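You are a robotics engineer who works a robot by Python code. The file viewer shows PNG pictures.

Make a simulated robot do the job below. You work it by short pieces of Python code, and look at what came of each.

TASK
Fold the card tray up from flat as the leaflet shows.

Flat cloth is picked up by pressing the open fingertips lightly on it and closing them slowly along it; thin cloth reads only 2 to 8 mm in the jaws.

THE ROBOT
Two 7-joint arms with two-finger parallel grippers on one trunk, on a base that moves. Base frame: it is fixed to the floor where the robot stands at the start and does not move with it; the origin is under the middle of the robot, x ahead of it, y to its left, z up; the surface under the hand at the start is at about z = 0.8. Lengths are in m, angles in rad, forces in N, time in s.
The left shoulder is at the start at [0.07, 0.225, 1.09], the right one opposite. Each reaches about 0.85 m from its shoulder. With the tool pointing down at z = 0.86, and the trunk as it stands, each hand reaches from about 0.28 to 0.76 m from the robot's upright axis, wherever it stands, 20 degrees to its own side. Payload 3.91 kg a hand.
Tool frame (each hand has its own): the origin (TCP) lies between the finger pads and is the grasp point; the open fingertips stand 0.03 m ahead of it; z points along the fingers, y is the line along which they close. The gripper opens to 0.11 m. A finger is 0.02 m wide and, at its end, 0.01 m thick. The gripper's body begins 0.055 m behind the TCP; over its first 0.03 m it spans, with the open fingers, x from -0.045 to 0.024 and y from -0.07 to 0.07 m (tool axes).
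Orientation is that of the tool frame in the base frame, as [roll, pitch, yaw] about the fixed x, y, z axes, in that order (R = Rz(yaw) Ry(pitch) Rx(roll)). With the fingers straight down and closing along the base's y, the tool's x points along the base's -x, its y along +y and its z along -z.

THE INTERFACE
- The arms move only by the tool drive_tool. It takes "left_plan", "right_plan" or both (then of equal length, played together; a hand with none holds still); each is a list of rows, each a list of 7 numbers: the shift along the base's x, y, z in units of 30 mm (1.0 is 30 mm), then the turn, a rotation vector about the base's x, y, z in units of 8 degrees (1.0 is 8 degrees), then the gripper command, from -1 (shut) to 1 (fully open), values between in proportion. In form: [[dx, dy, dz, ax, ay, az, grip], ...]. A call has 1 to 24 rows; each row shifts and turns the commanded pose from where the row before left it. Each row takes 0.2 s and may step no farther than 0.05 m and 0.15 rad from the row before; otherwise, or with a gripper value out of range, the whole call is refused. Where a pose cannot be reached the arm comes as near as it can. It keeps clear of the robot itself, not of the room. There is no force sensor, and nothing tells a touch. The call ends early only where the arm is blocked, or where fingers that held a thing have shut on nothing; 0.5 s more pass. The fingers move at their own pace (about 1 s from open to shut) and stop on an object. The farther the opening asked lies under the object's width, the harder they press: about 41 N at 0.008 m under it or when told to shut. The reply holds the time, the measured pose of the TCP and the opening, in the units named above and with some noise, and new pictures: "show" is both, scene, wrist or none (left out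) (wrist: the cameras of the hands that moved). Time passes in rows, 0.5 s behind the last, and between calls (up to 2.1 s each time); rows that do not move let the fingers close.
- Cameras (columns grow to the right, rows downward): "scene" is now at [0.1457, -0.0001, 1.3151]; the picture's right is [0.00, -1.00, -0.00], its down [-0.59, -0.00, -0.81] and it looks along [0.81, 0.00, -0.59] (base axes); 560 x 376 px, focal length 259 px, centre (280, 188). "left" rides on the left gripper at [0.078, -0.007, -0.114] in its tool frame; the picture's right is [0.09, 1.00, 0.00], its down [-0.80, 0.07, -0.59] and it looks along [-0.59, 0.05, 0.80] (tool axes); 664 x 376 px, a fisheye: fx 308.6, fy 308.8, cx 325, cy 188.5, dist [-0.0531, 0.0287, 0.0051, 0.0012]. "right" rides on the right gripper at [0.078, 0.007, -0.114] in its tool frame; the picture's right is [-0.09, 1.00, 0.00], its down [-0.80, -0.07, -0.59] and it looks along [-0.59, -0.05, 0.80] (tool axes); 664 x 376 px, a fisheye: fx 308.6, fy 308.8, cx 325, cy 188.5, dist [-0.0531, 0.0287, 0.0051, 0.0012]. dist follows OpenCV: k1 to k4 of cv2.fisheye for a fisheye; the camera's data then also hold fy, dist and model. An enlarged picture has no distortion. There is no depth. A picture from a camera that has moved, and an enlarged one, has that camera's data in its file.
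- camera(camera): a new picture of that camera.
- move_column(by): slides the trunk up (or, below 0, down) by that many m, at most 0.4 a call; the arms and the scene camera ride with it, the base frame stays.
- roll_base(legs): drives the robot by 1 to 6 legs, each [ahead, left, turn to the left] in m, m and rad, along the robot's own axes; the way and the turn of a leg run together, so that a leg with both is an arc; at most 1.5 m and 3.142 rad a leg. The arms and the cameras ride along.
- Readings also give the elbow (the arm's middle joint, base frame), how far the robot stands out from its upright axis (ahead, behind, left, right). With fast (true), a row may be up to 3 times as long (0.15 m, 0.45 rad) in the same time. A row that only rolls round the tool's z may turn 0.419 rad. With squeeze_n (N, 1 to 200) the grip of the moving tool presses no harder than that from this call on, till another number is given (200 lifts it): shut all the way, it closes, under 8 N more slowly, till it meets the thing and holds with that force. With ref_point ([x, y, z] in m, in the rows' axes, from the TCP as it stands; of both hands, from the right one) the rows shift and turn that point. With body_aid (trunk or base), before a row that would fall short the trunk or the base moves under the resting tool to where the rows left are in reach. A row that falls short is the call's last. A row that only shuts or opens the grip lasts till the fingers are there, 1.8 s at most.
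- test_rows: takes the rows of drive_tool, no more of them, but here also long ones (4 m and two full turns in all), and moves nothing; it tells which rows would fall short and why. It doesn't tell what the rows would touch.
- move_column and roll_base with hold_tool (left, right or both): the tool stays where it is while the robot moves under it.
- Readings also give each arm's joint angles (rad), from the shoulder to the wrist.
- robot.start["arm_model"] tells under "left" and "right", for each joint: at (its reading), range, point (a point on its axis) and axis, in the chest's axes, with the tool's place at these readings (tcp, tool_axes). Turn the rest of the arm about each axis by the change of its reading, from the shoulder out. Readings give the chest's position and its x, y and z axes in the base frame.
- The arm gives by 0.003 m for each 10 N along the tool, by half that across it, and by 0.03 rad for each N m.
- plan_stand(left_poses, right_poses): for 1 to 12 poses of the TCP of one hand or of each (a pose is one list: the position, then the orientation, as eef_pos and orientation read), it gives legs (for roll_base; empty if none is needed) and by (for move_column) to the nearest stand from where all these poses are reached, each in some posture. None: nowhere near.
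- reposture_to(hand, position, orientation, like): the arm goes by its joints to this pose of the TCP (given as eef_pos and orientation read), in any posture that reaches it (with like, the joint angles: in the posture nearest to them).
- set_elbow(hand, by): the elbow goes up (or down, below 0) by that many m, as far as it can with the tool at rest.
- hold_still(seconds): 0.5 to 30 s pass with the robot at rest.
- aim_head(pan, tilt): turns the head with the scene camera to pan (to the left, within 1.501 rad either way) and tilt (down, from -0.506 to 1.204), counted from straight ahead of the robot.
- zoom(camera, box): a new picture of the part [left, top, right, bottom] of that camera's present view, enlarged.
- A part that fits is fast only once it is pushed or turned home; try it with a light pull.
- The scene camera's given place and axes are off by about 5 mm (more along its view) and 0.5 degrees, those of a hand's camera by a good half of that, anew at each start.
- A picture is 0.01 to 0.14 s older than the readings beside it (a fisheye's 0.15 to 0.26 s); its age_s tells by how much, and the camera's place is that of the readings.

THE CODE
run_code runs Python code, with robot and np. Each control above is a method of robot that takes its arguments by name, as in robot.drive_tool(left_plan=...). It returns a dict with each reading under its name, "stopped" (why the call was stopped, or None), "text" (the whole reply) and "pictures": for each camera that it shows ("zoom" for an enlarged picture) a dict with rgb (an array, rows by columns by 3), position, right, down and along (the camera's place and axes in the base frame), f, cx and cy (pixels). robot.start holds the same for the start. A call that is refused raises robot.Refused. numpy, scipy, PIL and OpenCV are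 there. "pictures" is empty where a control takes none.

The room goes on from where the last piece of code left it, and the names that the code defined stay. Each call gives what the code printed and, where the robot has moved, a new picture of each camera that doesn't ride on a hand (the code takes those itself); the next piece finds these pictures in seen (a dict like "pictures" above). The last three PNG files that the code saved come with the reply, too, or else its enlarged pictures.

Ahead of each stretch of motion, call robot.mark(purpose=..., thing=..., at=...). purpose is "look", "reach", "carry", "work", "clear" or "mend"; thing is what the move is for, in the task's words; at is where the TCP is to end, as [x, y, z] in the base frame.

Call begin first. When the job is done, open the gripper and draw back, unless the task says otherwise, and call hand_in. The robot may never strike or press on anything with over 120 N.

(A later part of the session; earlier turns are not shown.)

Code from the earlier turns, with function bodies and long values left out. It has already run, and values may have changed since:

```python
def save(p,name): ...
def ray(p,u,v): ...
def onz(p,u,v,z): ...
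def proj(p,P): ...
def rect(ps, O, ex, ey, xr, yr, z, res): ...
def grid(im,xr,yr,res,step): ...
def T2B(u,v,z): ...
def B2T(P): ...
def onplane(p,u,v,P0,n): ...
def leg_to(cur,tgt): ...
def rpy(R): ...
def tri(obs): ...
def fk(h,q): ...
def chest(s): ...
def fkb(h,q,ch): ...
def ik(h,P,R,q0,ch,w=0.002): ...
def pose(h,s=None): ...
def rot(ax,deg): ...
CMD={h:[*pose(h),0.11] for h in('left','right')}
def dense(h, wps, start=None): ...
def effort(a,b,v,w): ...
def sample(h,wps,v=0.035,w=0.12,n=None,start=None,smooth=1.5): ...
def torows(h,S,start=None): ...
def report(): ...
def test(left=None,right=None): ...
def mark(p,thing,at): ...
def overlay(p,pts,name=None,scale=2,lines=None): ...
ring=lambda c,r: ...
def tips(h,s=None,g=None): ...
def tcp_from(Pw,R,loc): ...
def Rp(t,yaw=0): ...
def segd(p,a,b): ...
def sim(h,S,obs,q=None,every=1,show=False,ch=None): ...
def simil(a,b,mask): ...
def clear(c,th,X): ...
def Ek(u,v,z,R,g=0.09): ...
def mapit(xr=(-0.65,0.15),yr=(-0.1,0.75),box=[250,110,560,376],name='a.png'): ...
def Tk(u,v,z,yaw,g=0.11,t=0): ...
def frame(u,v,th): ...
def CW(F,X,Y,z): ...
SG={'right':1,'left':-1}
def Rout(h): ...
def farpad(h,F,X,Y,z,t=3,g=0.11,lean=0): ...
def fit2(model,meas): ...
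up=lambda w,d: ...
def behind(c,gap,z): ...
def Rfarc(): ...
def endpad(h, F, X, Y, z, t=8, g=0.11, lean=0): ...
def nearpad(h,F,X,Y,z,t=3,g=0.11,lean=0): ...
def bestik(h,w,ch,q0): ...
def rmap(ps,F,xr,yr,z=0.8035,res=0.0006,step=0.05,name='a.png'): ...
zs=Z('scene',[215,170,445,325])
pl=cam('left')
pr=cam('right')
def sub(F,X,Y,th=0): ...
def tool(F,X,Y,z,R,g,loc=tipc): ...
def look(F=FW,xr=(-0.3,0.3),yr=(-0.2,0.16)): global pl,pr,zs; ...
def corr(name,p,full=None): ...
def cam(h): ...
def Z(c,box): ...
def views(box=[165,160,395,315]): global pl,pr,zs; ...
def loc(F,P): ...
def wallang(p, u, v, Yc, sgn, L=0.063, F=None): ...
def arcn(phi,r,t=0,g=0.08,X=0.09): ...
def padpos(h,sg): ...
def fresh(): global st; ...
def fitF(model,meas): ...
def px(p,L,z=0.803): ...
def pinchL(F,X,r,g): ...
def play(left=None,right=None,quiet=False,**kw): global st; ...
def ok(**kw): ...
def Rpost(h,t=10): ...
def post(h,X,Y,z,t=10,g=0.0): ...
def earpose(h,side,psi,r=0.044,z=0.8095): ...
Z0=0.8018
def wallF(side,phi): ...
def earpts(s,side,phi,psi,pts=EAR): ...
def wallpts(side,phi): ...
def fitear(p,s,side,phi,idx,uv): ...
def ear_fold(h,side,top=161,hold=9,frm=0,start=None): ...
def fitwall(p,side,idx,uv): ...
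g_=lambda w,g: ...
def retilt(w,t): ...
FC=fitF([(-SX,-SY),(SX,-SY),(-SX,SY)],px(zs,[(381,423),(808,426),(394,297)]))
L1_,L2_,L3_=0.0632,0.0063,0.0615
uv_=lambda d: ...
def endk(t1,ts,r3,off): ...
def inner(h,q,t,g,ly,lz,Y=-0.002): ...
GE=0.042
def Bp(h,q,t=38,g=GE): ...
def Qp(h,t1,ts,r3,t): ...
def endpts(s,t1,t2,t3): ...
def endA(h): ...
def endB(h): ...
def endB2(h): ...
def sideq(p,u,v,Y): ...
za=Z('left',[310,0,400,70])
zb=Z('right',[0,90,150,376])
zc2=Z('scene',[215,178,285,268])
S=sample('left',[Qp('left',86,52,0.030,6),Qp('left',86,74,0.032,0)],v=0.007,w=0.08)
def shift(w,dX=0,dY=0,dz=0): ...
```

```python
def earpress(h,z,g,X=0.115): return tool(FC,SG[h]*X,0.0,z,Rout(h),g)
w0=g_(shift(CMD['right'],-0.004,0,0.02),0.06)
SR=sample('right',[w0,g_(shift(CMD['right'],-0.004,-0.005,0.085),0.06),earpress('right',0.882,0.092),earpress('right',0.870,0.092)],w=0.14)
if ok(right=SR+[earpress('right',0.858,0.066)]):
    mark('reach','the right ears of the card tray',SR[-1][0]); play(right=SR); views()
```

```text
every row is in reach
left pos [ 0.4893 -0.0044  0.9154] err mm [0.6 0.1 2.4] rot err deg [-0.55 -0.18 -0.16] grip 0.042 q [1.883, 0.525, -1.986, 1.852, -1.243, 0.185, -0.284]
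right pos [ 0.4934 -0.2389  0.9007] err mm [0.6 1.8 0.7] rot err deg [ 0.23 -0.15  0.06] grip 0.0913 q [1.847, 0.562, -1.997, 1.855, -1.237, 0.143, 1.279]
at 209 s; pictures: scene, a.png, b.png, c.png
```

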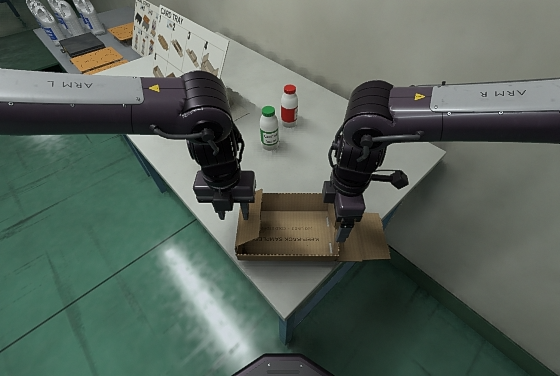

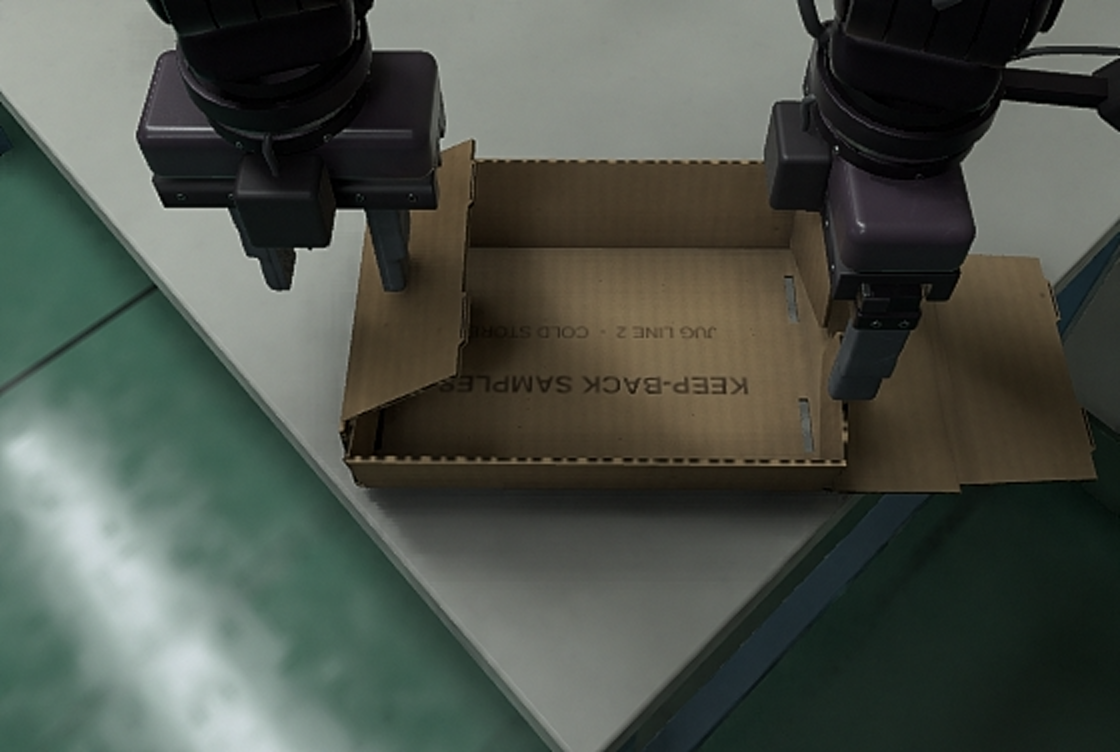

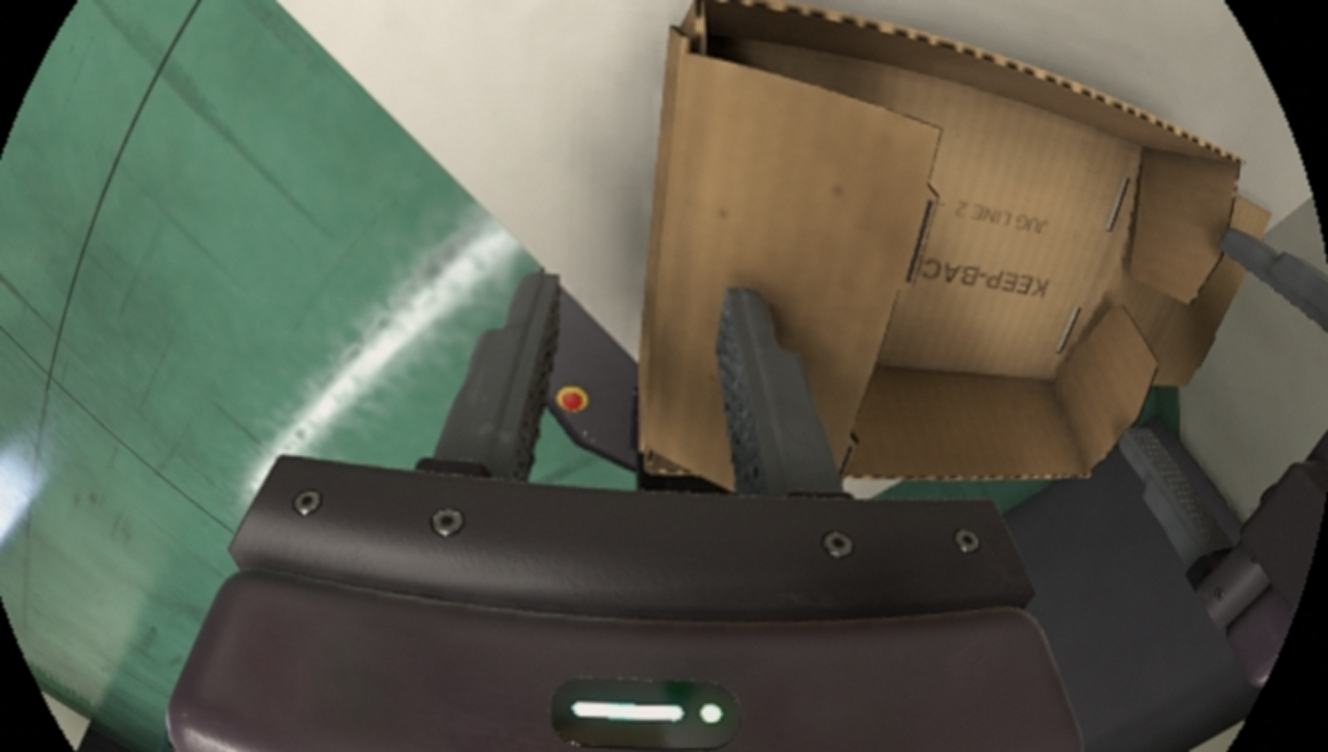

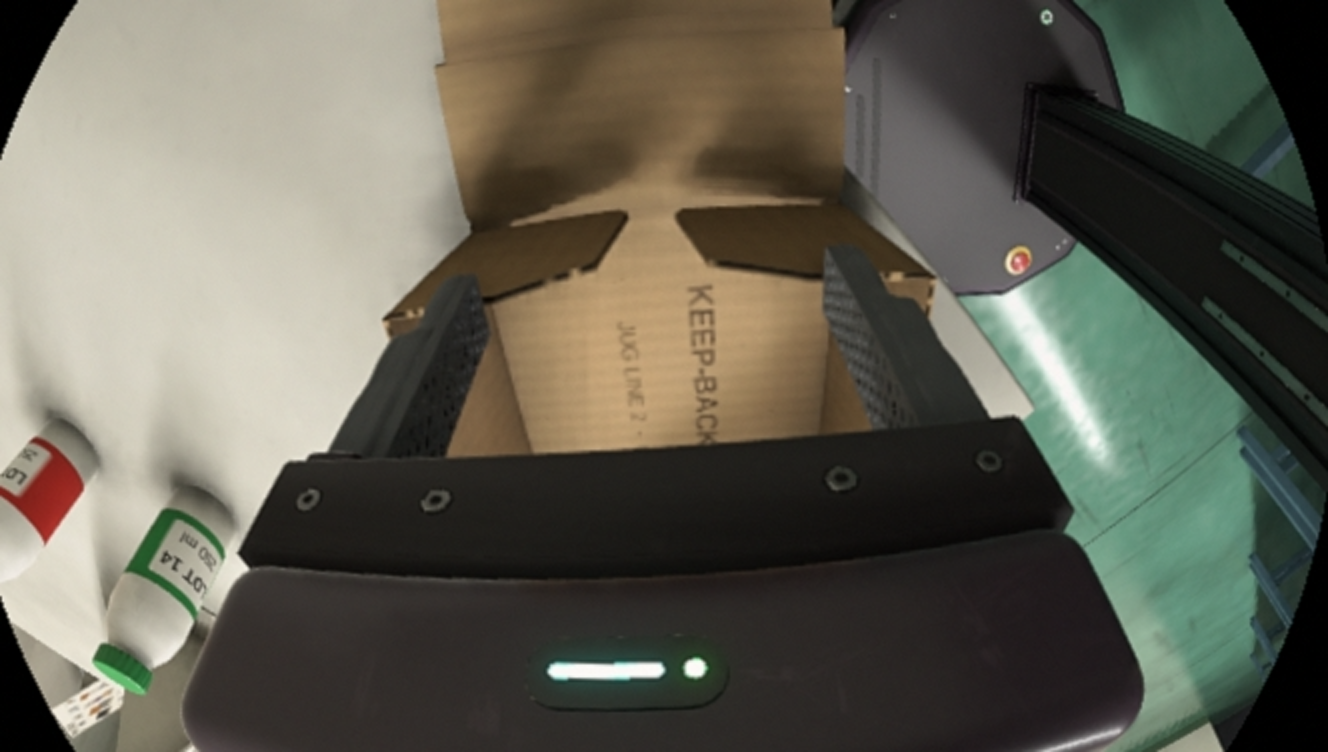

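```python
S=[earpress('right',z,g) for z,g in((0.866,0.092),(0.8635,0.092),(0.8625,0.086),(0.8612,0.080),(0.860,0.074),(0.8588,0.069),(0.858,0.069))]
mark('work','the long walls of the card tray',S[-1][0]); play(right=S); views()
```

```text
left pos [ 0.4891 -0.0042  0.9153] err mm [0.4 0.3 2.3] rot err deg [-0.55 -0.29 -0.16] grip 0.0421 q [1.883, 0.524, -1.988, 1.848, -1.241, 0.183, -0.284]
right pos [ 0.493  -0.2395  0.8917] err mm [0.2 1.2 3.7] rot err deg [ 0.29 -0.49  0.23] grip 0.0698 q [1.829, 0.559, -2.002, 1.848, -1.225, 0.12, 1.274]
at 210 s; pictures: scene, a.png, b.png, c.png
```

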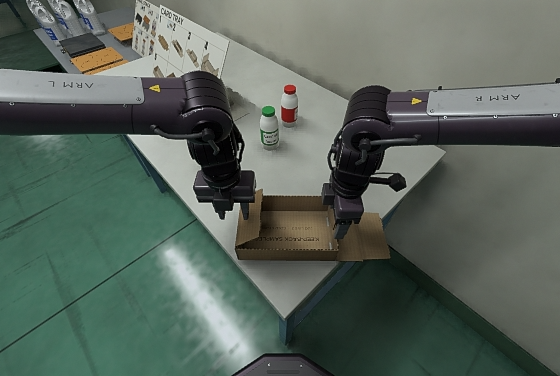

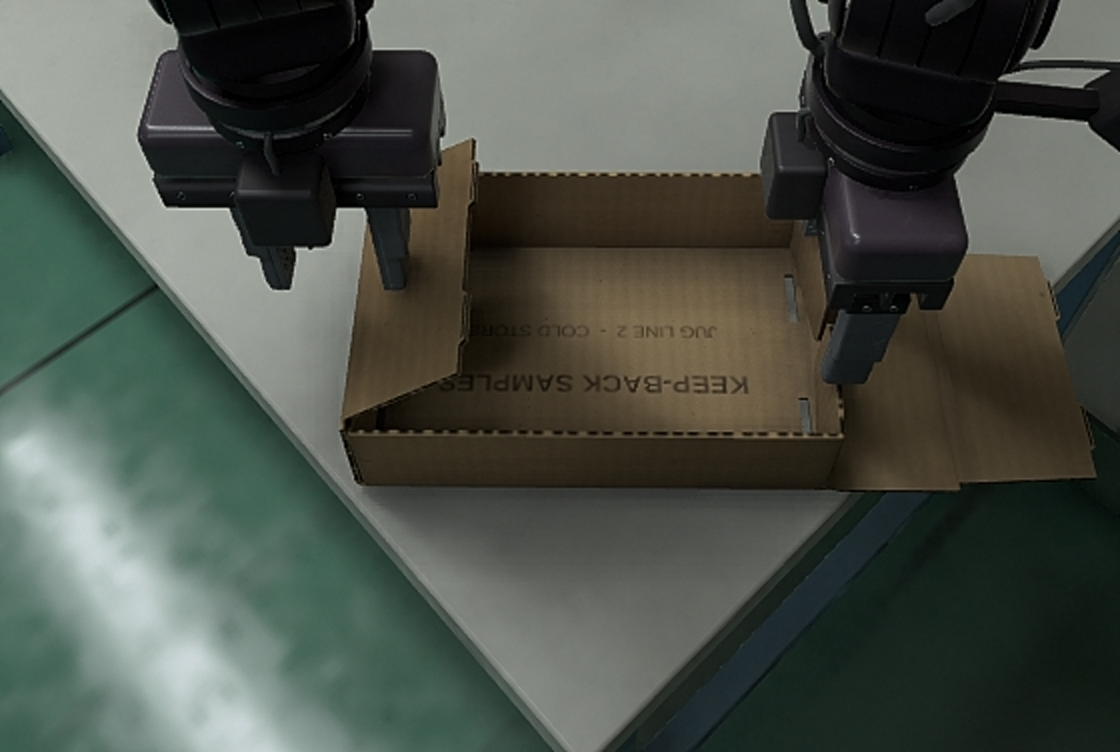

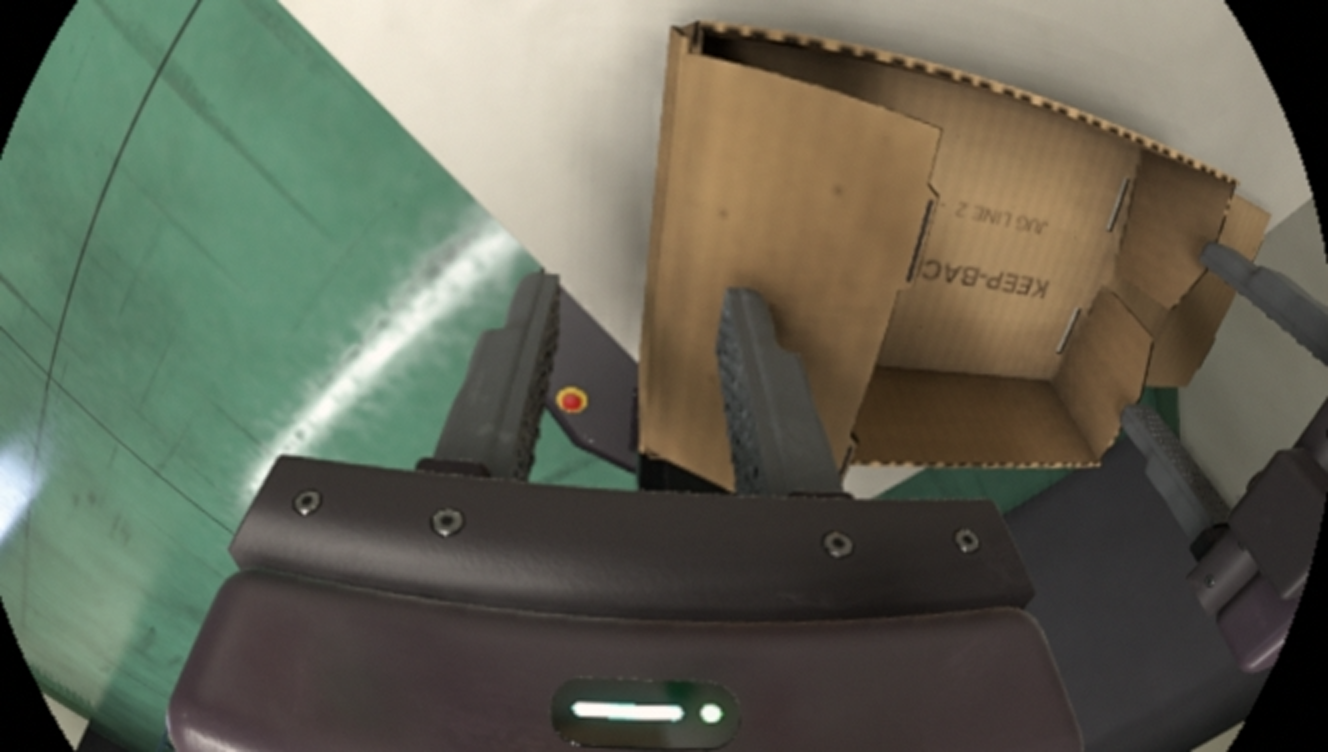

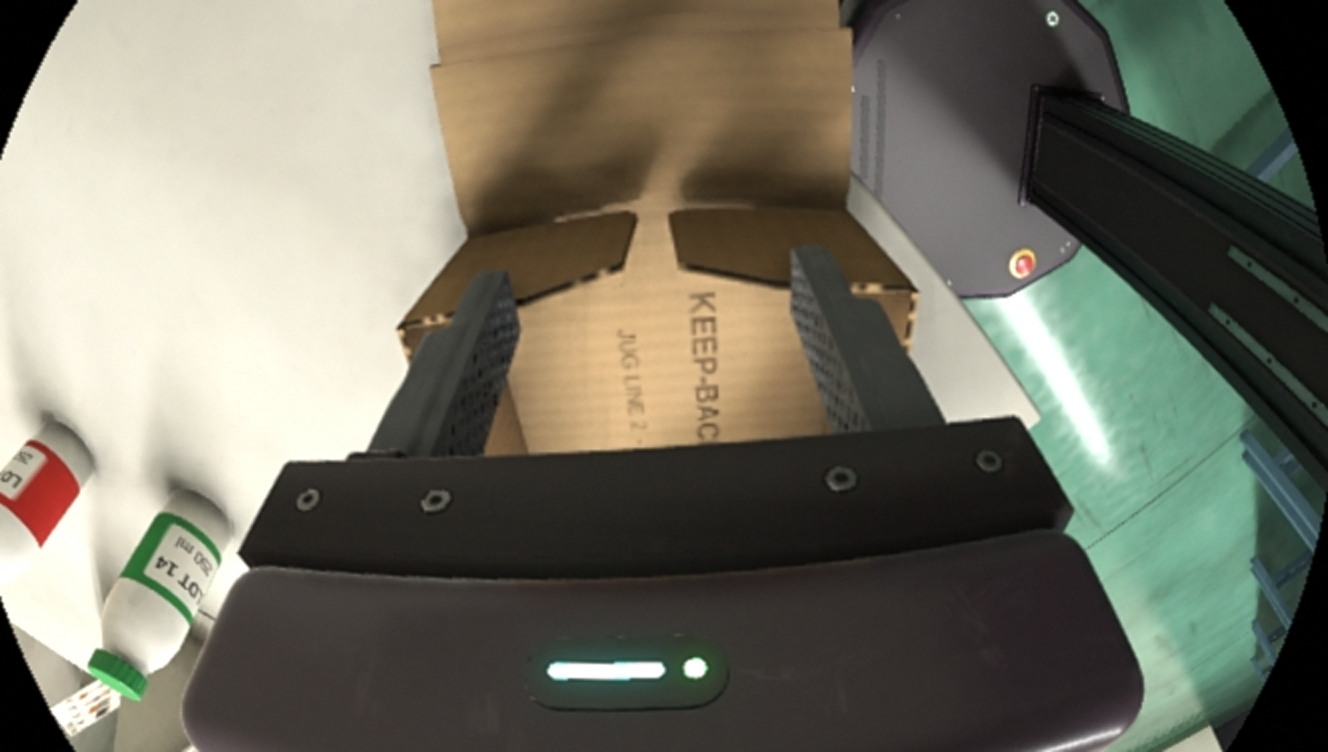

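```python
print(fitwall(zs,-1,2,(842,436)),fitwall(pr,-1,2,(913,292)),fitwall(pr,1,2,(401,329)))
def Pp(h,xi,ze,g=GE,t=0,Y=-0.001): return inner(h,(xi,ze),t,g,0.0,0.03,Y)
S=sample('left',[Pp('left',0.088,0.075),Pp('left',0.079,0.067),Pp('left',0.0755,0.056),Pp('left',0.075,0.044)],v=0.007)
mark('work','the left inner wall of the card tray',Pp('left',0.106,0.02,0.009)[0]); play(left=S); views()
```

```text
(89.25, 2.1) (88.5, 0.6) (87.0, 2.0)
left pos [ 0.4907 -0.0298  0.8777] err mm [ 0.7 -0.1  1.9] rot err deg [-0.2  -0.17 -0.22] grip 0.0418 q [1.801, 0.426, -2.018, 1.777, -1.18, 0.133, -0.257]
right pos [ 0.4931 -0.2397  0.8916] err mm [0.3 1.  3.6] rot err deg [ 0.41 -0.49  0.23] grip 0.0699 q [1.826, 0.56, -2.004, 1.848, -1.222, 0.119, 1.272]
at 212 s; pictures: scene, a.png, b.png, c.png
```

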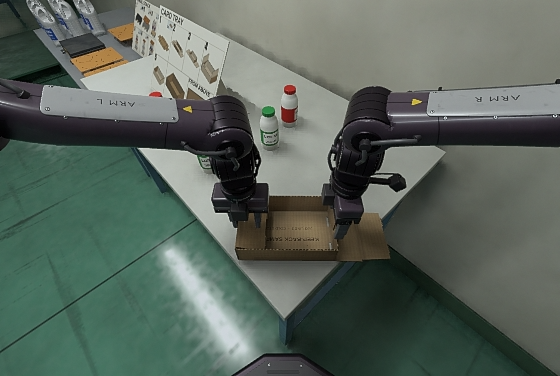

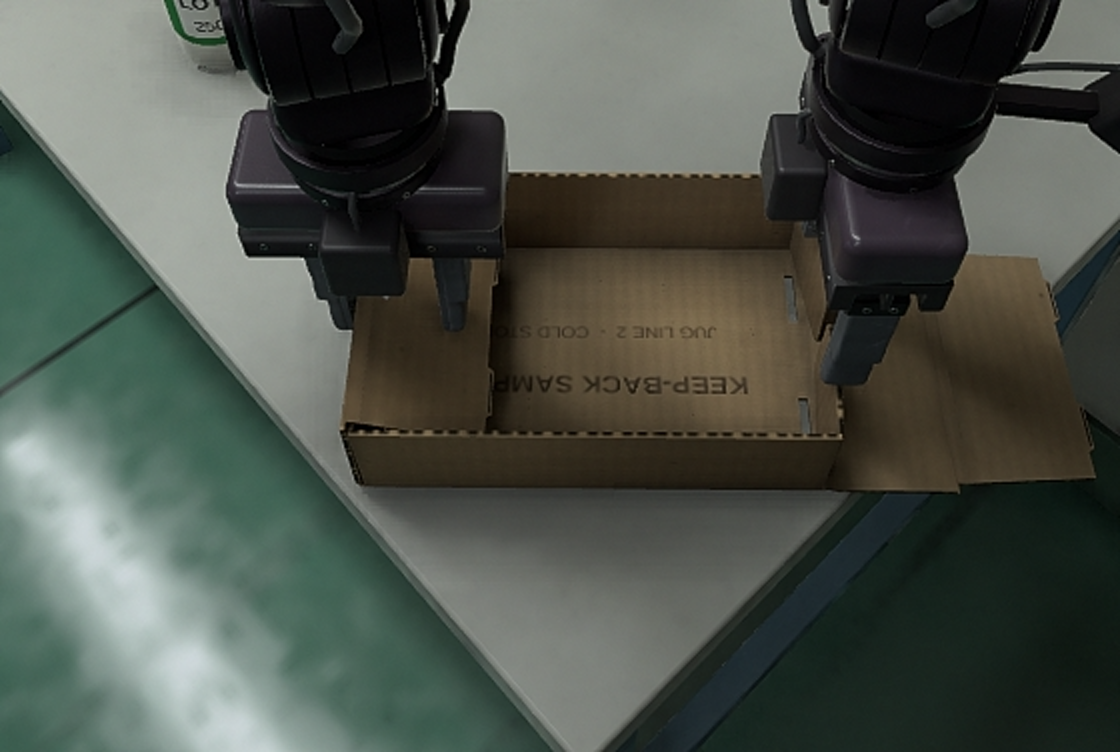

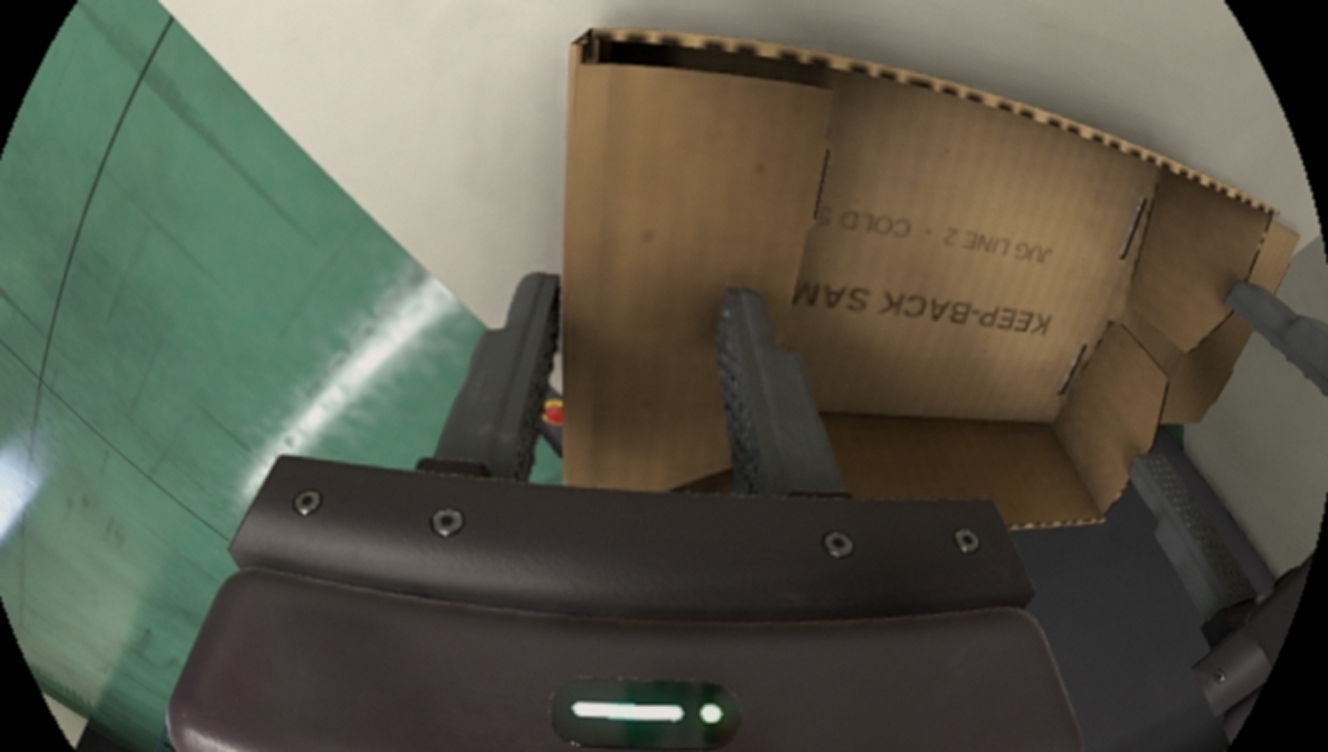

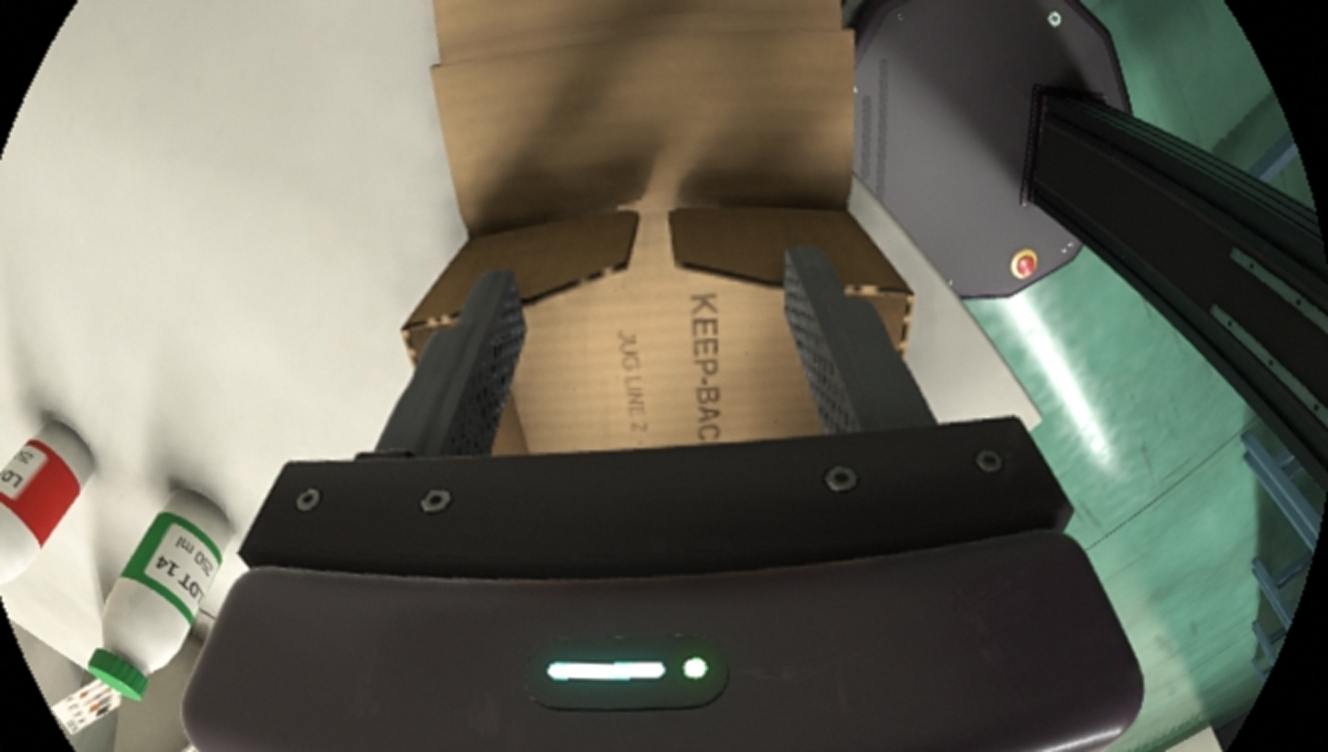

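```python
def Op(h,xo,ze,g): return Pp(h,xo-g,ze,g)
def tuck(h): return [Op(h,xo,ze,g) for xo,ze,g in((0.117,0.038,0.039),(0.117,0.032,0.035),(0.117,0.027,0.031),(0.117,0.024,0.027),(0.117,0.022,0.023),(0.1165,0.021,0.019),(0.1165,0.021,0.015),(0.1165,0.021,0.015))]
play(left=tuck('left'),squeeze_n=15); views()
save(Z('left',[270,0,400,110]),'c.png')
```

```text
left pos [ 0.4902 -0.0202  0.8546] err mm [ 0.3 -3.5  1.8] rot err deg [-0.78 -0.12 -0.22] grip 0.0226 q [1.761, 0.454, -2.047, 1.77, -1.138, 0.091, -0.293]
right pos [ 0.4933 -0.2392  0.8909] err mm [0.5 1.5 2.9] rot err deg [ 0.41 -0.6   0.23] grip 0.0699 q [1.827, 0.56, -2.004, 1.85, -1.222, 0.117, 1.274]
at 214 s; pictures: scene, a.png, b.png, c.png
```

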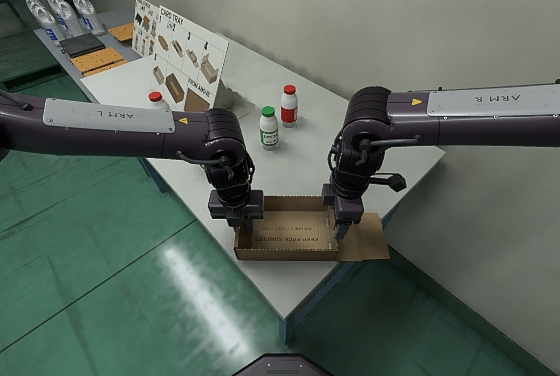

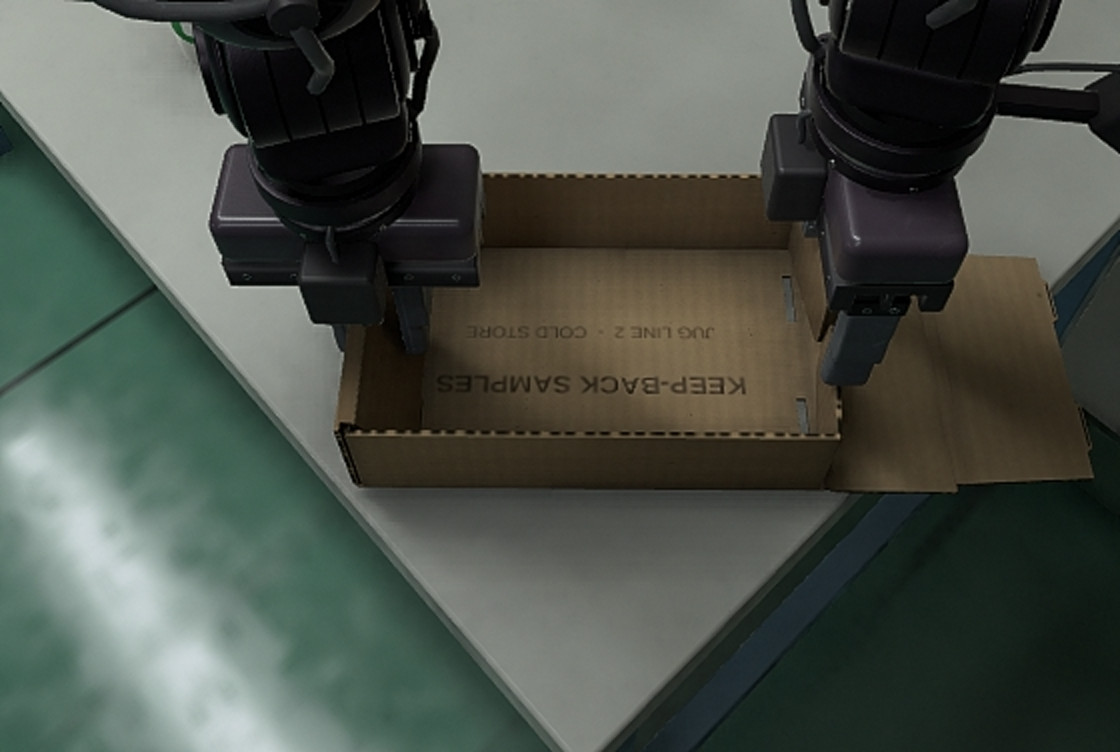

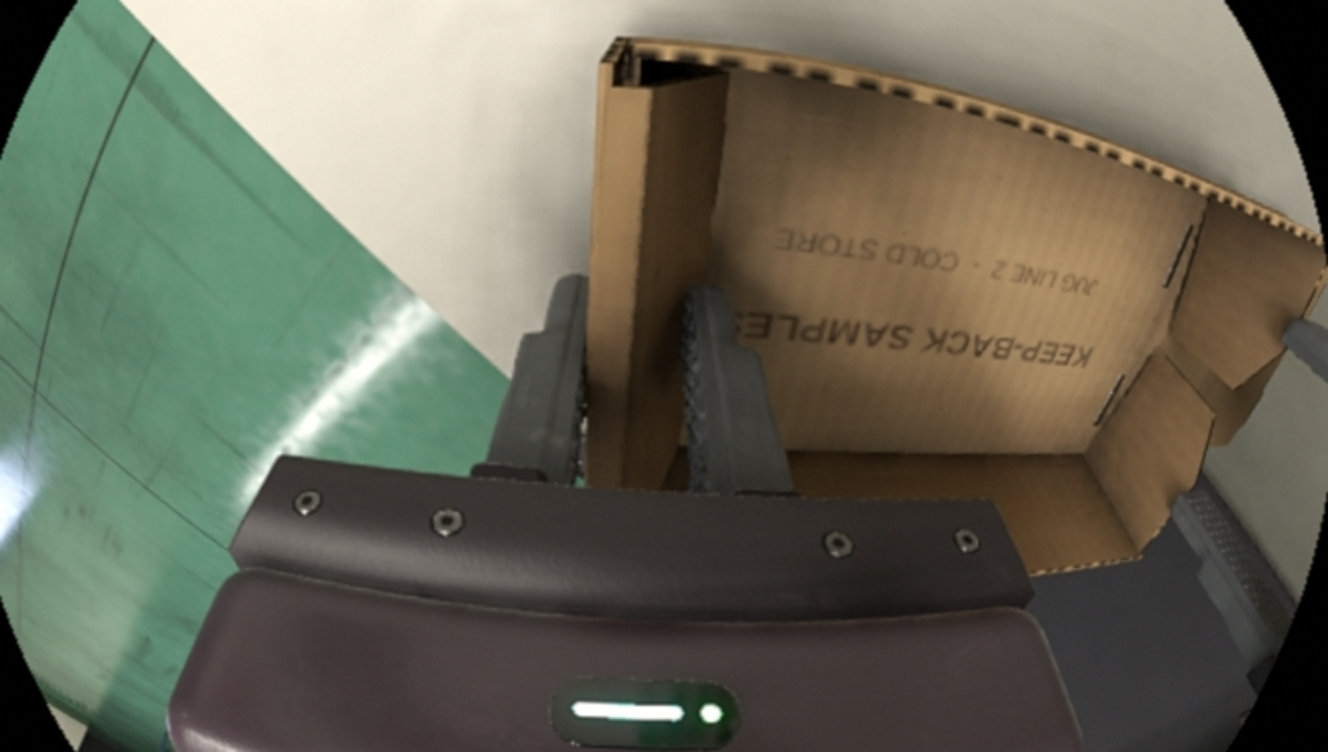

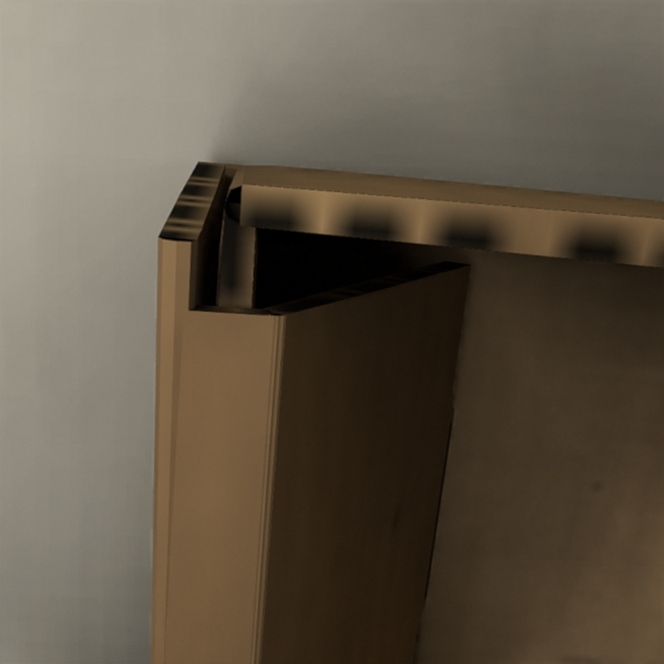

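```python
def gam(p,g=0.6): 
    q=dict(p); q['rgb']=(255*(p['rgb']/255.)**g).astype(np.uint8); return q
overlay(gam(Z('scene',[225,220,285,264])),[],'a.png')
overlay(gam(Z('left',[310,40,390,160])),[],'b.png',scale=1.5)
print(padpos('left',1),padpos('left',-1))
```

```text
[-9.380e-02 -7.000e-04  8.248e-01] [-1.164e-01 -6.000e-04  8.244e-01]
at 214 s; pictures: a.png, b.png
```

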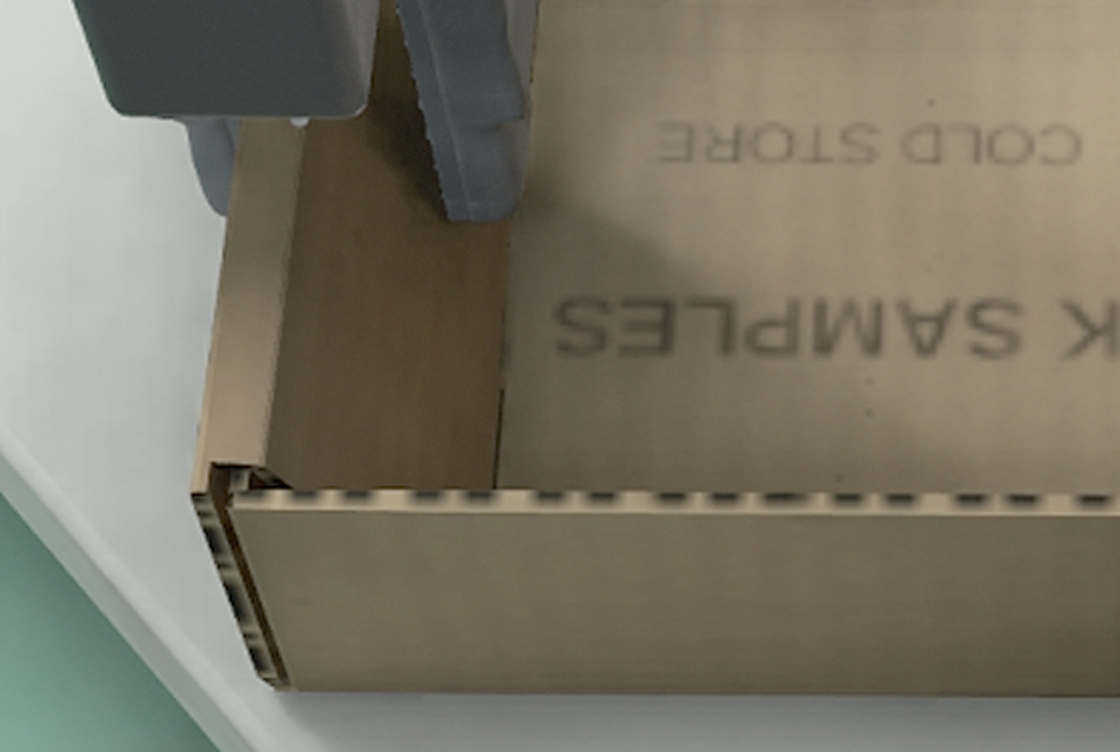

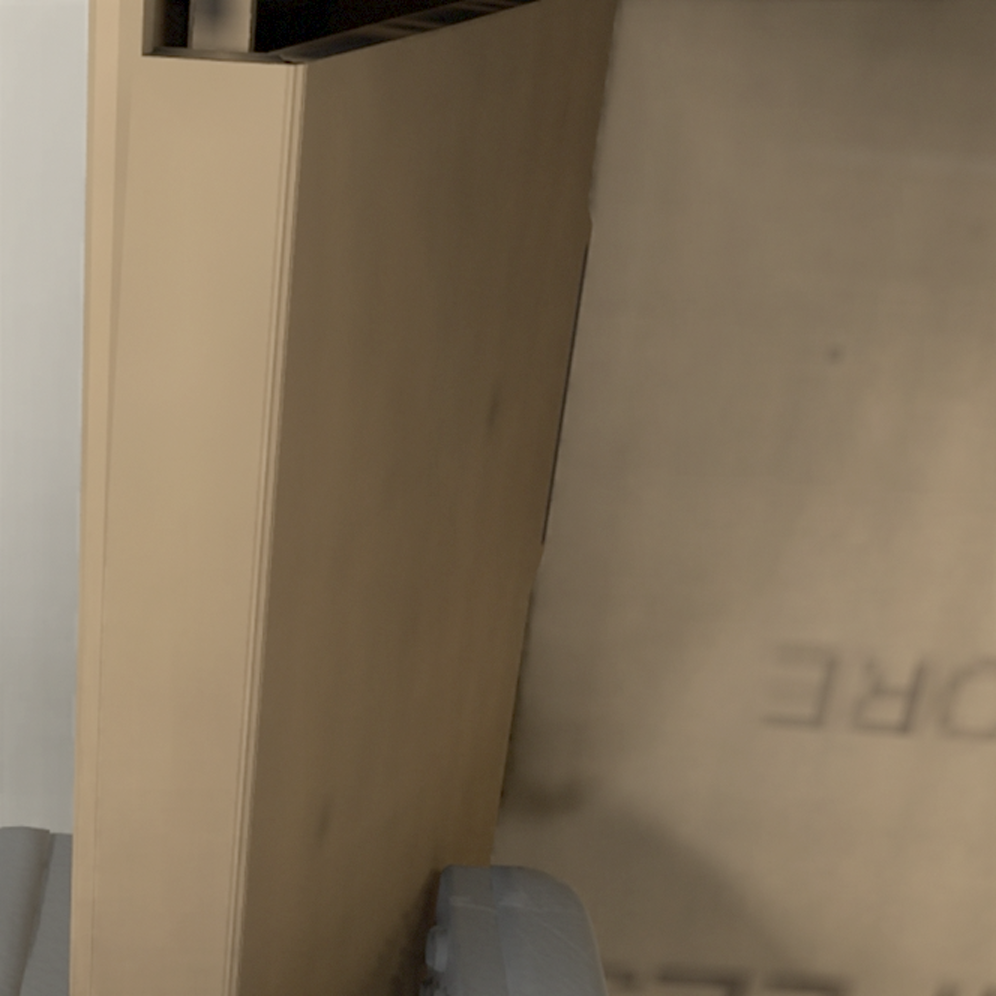

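```python
def Cp(h,xi,ze,t=0,g=0.0,Y=-0.001): return tool(FC,SG[h]*xi,Y,Z0+ze,Rpost(h,t),g)
S=[Cp('left',0.108,0.0235),Cp('left',0.108,0.024,2.5),Cp('left',0.109,0.024,5),Cp('left',0.110,0.024,5),Cp('left',0.110,0.024,5)]
play(left=S); views(); overlay(gam(Z('left',[290,20,390,170])),[],'c.png',scale=1.5)
```

```text
left pos [ 0.4899 -0.0141  0.855 ] err mm [ 0.1 -1.  -0.7] rot err deg [-0.48 -0.12 -0.05] grip 0.0211 q [1.752, 0.539, -2.037, 1.806, -1.082, 0.091, -0.333]
right pos [ 0.4941 -0.238   0.8912] err mm [1.3 2.7 3.2] rot err deg [ 0.52 -0.49  0.23] grip 0.07 q [1.826, 0.56, -2.002, 1.85, -1.222, 0.119, 1.274]
at 216 s; pictures: scene, a.png, b.png, c.png
```

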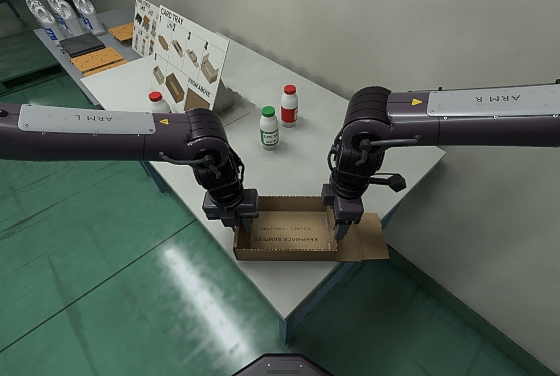

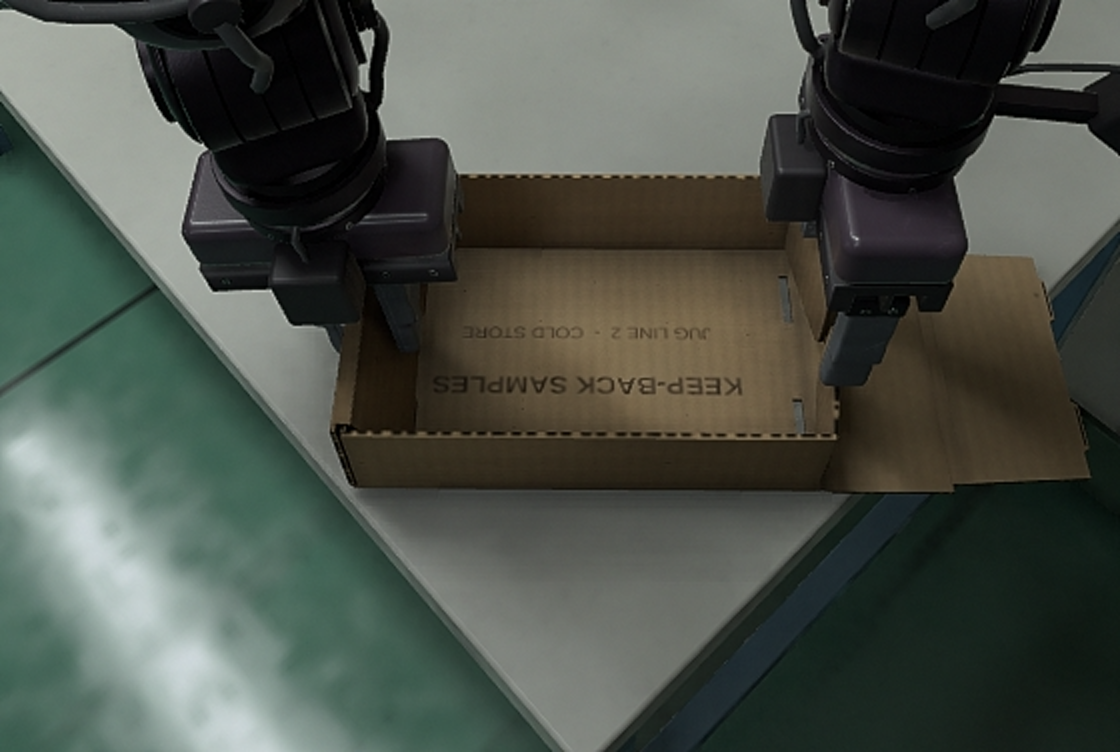

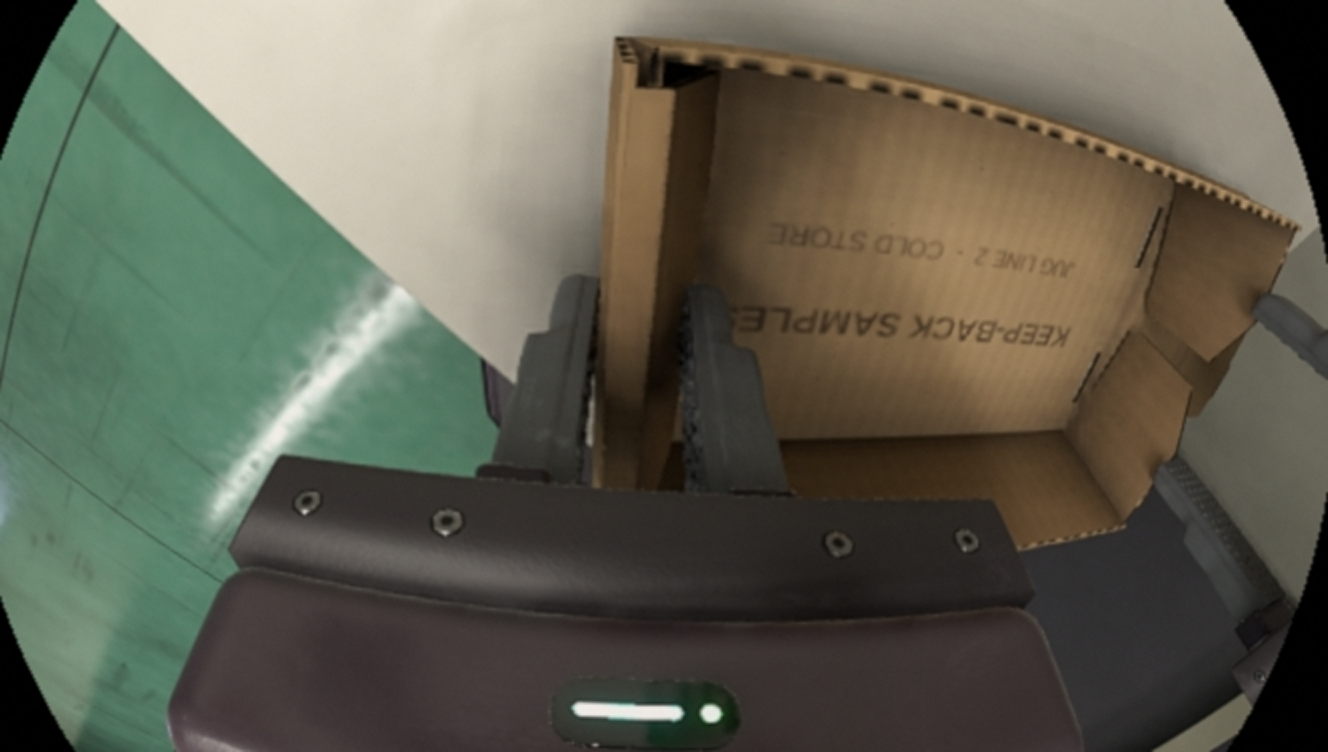

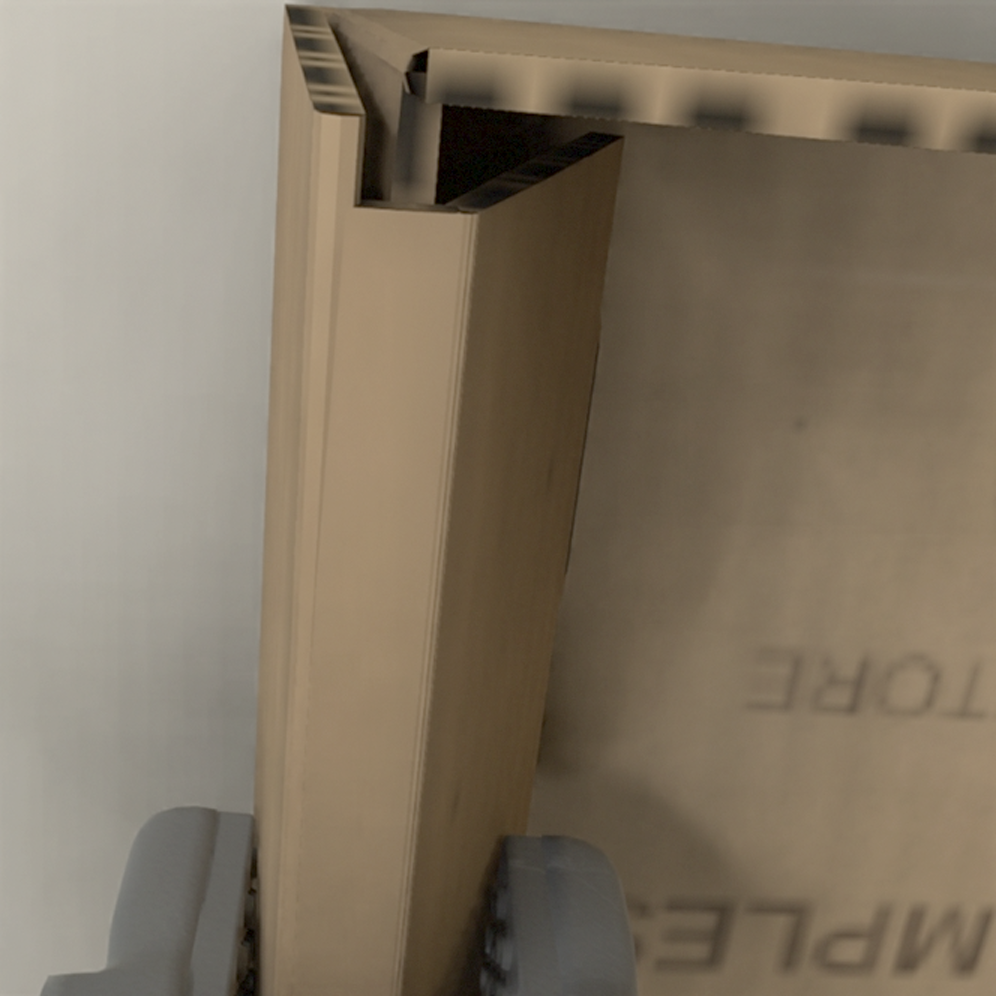

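```python
S=[Cp('left',0.111,0.0245,5),Cp('left',0.112,0.025,5),Cp('left',0.112,0.025,5),Cp('left',0.112,0.025,5)]
play(left=S,squeeze_n=30); views(); overlay(gam(Z('left',[290,20,390,170])),[],'c.png',scale=1.5)
```

```text
left pos [ 0.4894 -0.0118  0.8568] err mm [-0.4 -0.7  0.1] rot err deg [-0.82 -0.06 -0.1 ] grip 0.0191 q [1.752, 0.55, -2.035, 1.81, -1.08, 0.096, -0.34]
right pos [ 0.4941 -0.2383  0.8911] err mm [1.3 2.4 3.1] rot err deg [ 0.29 -0.49  0.23] grip 0.0699 q [1.826, 0.56, -2.002, 1.85, -1.222, 0.119, 1.274]
at 217 s; pictures: scene, a.png, b.png, c.png
```

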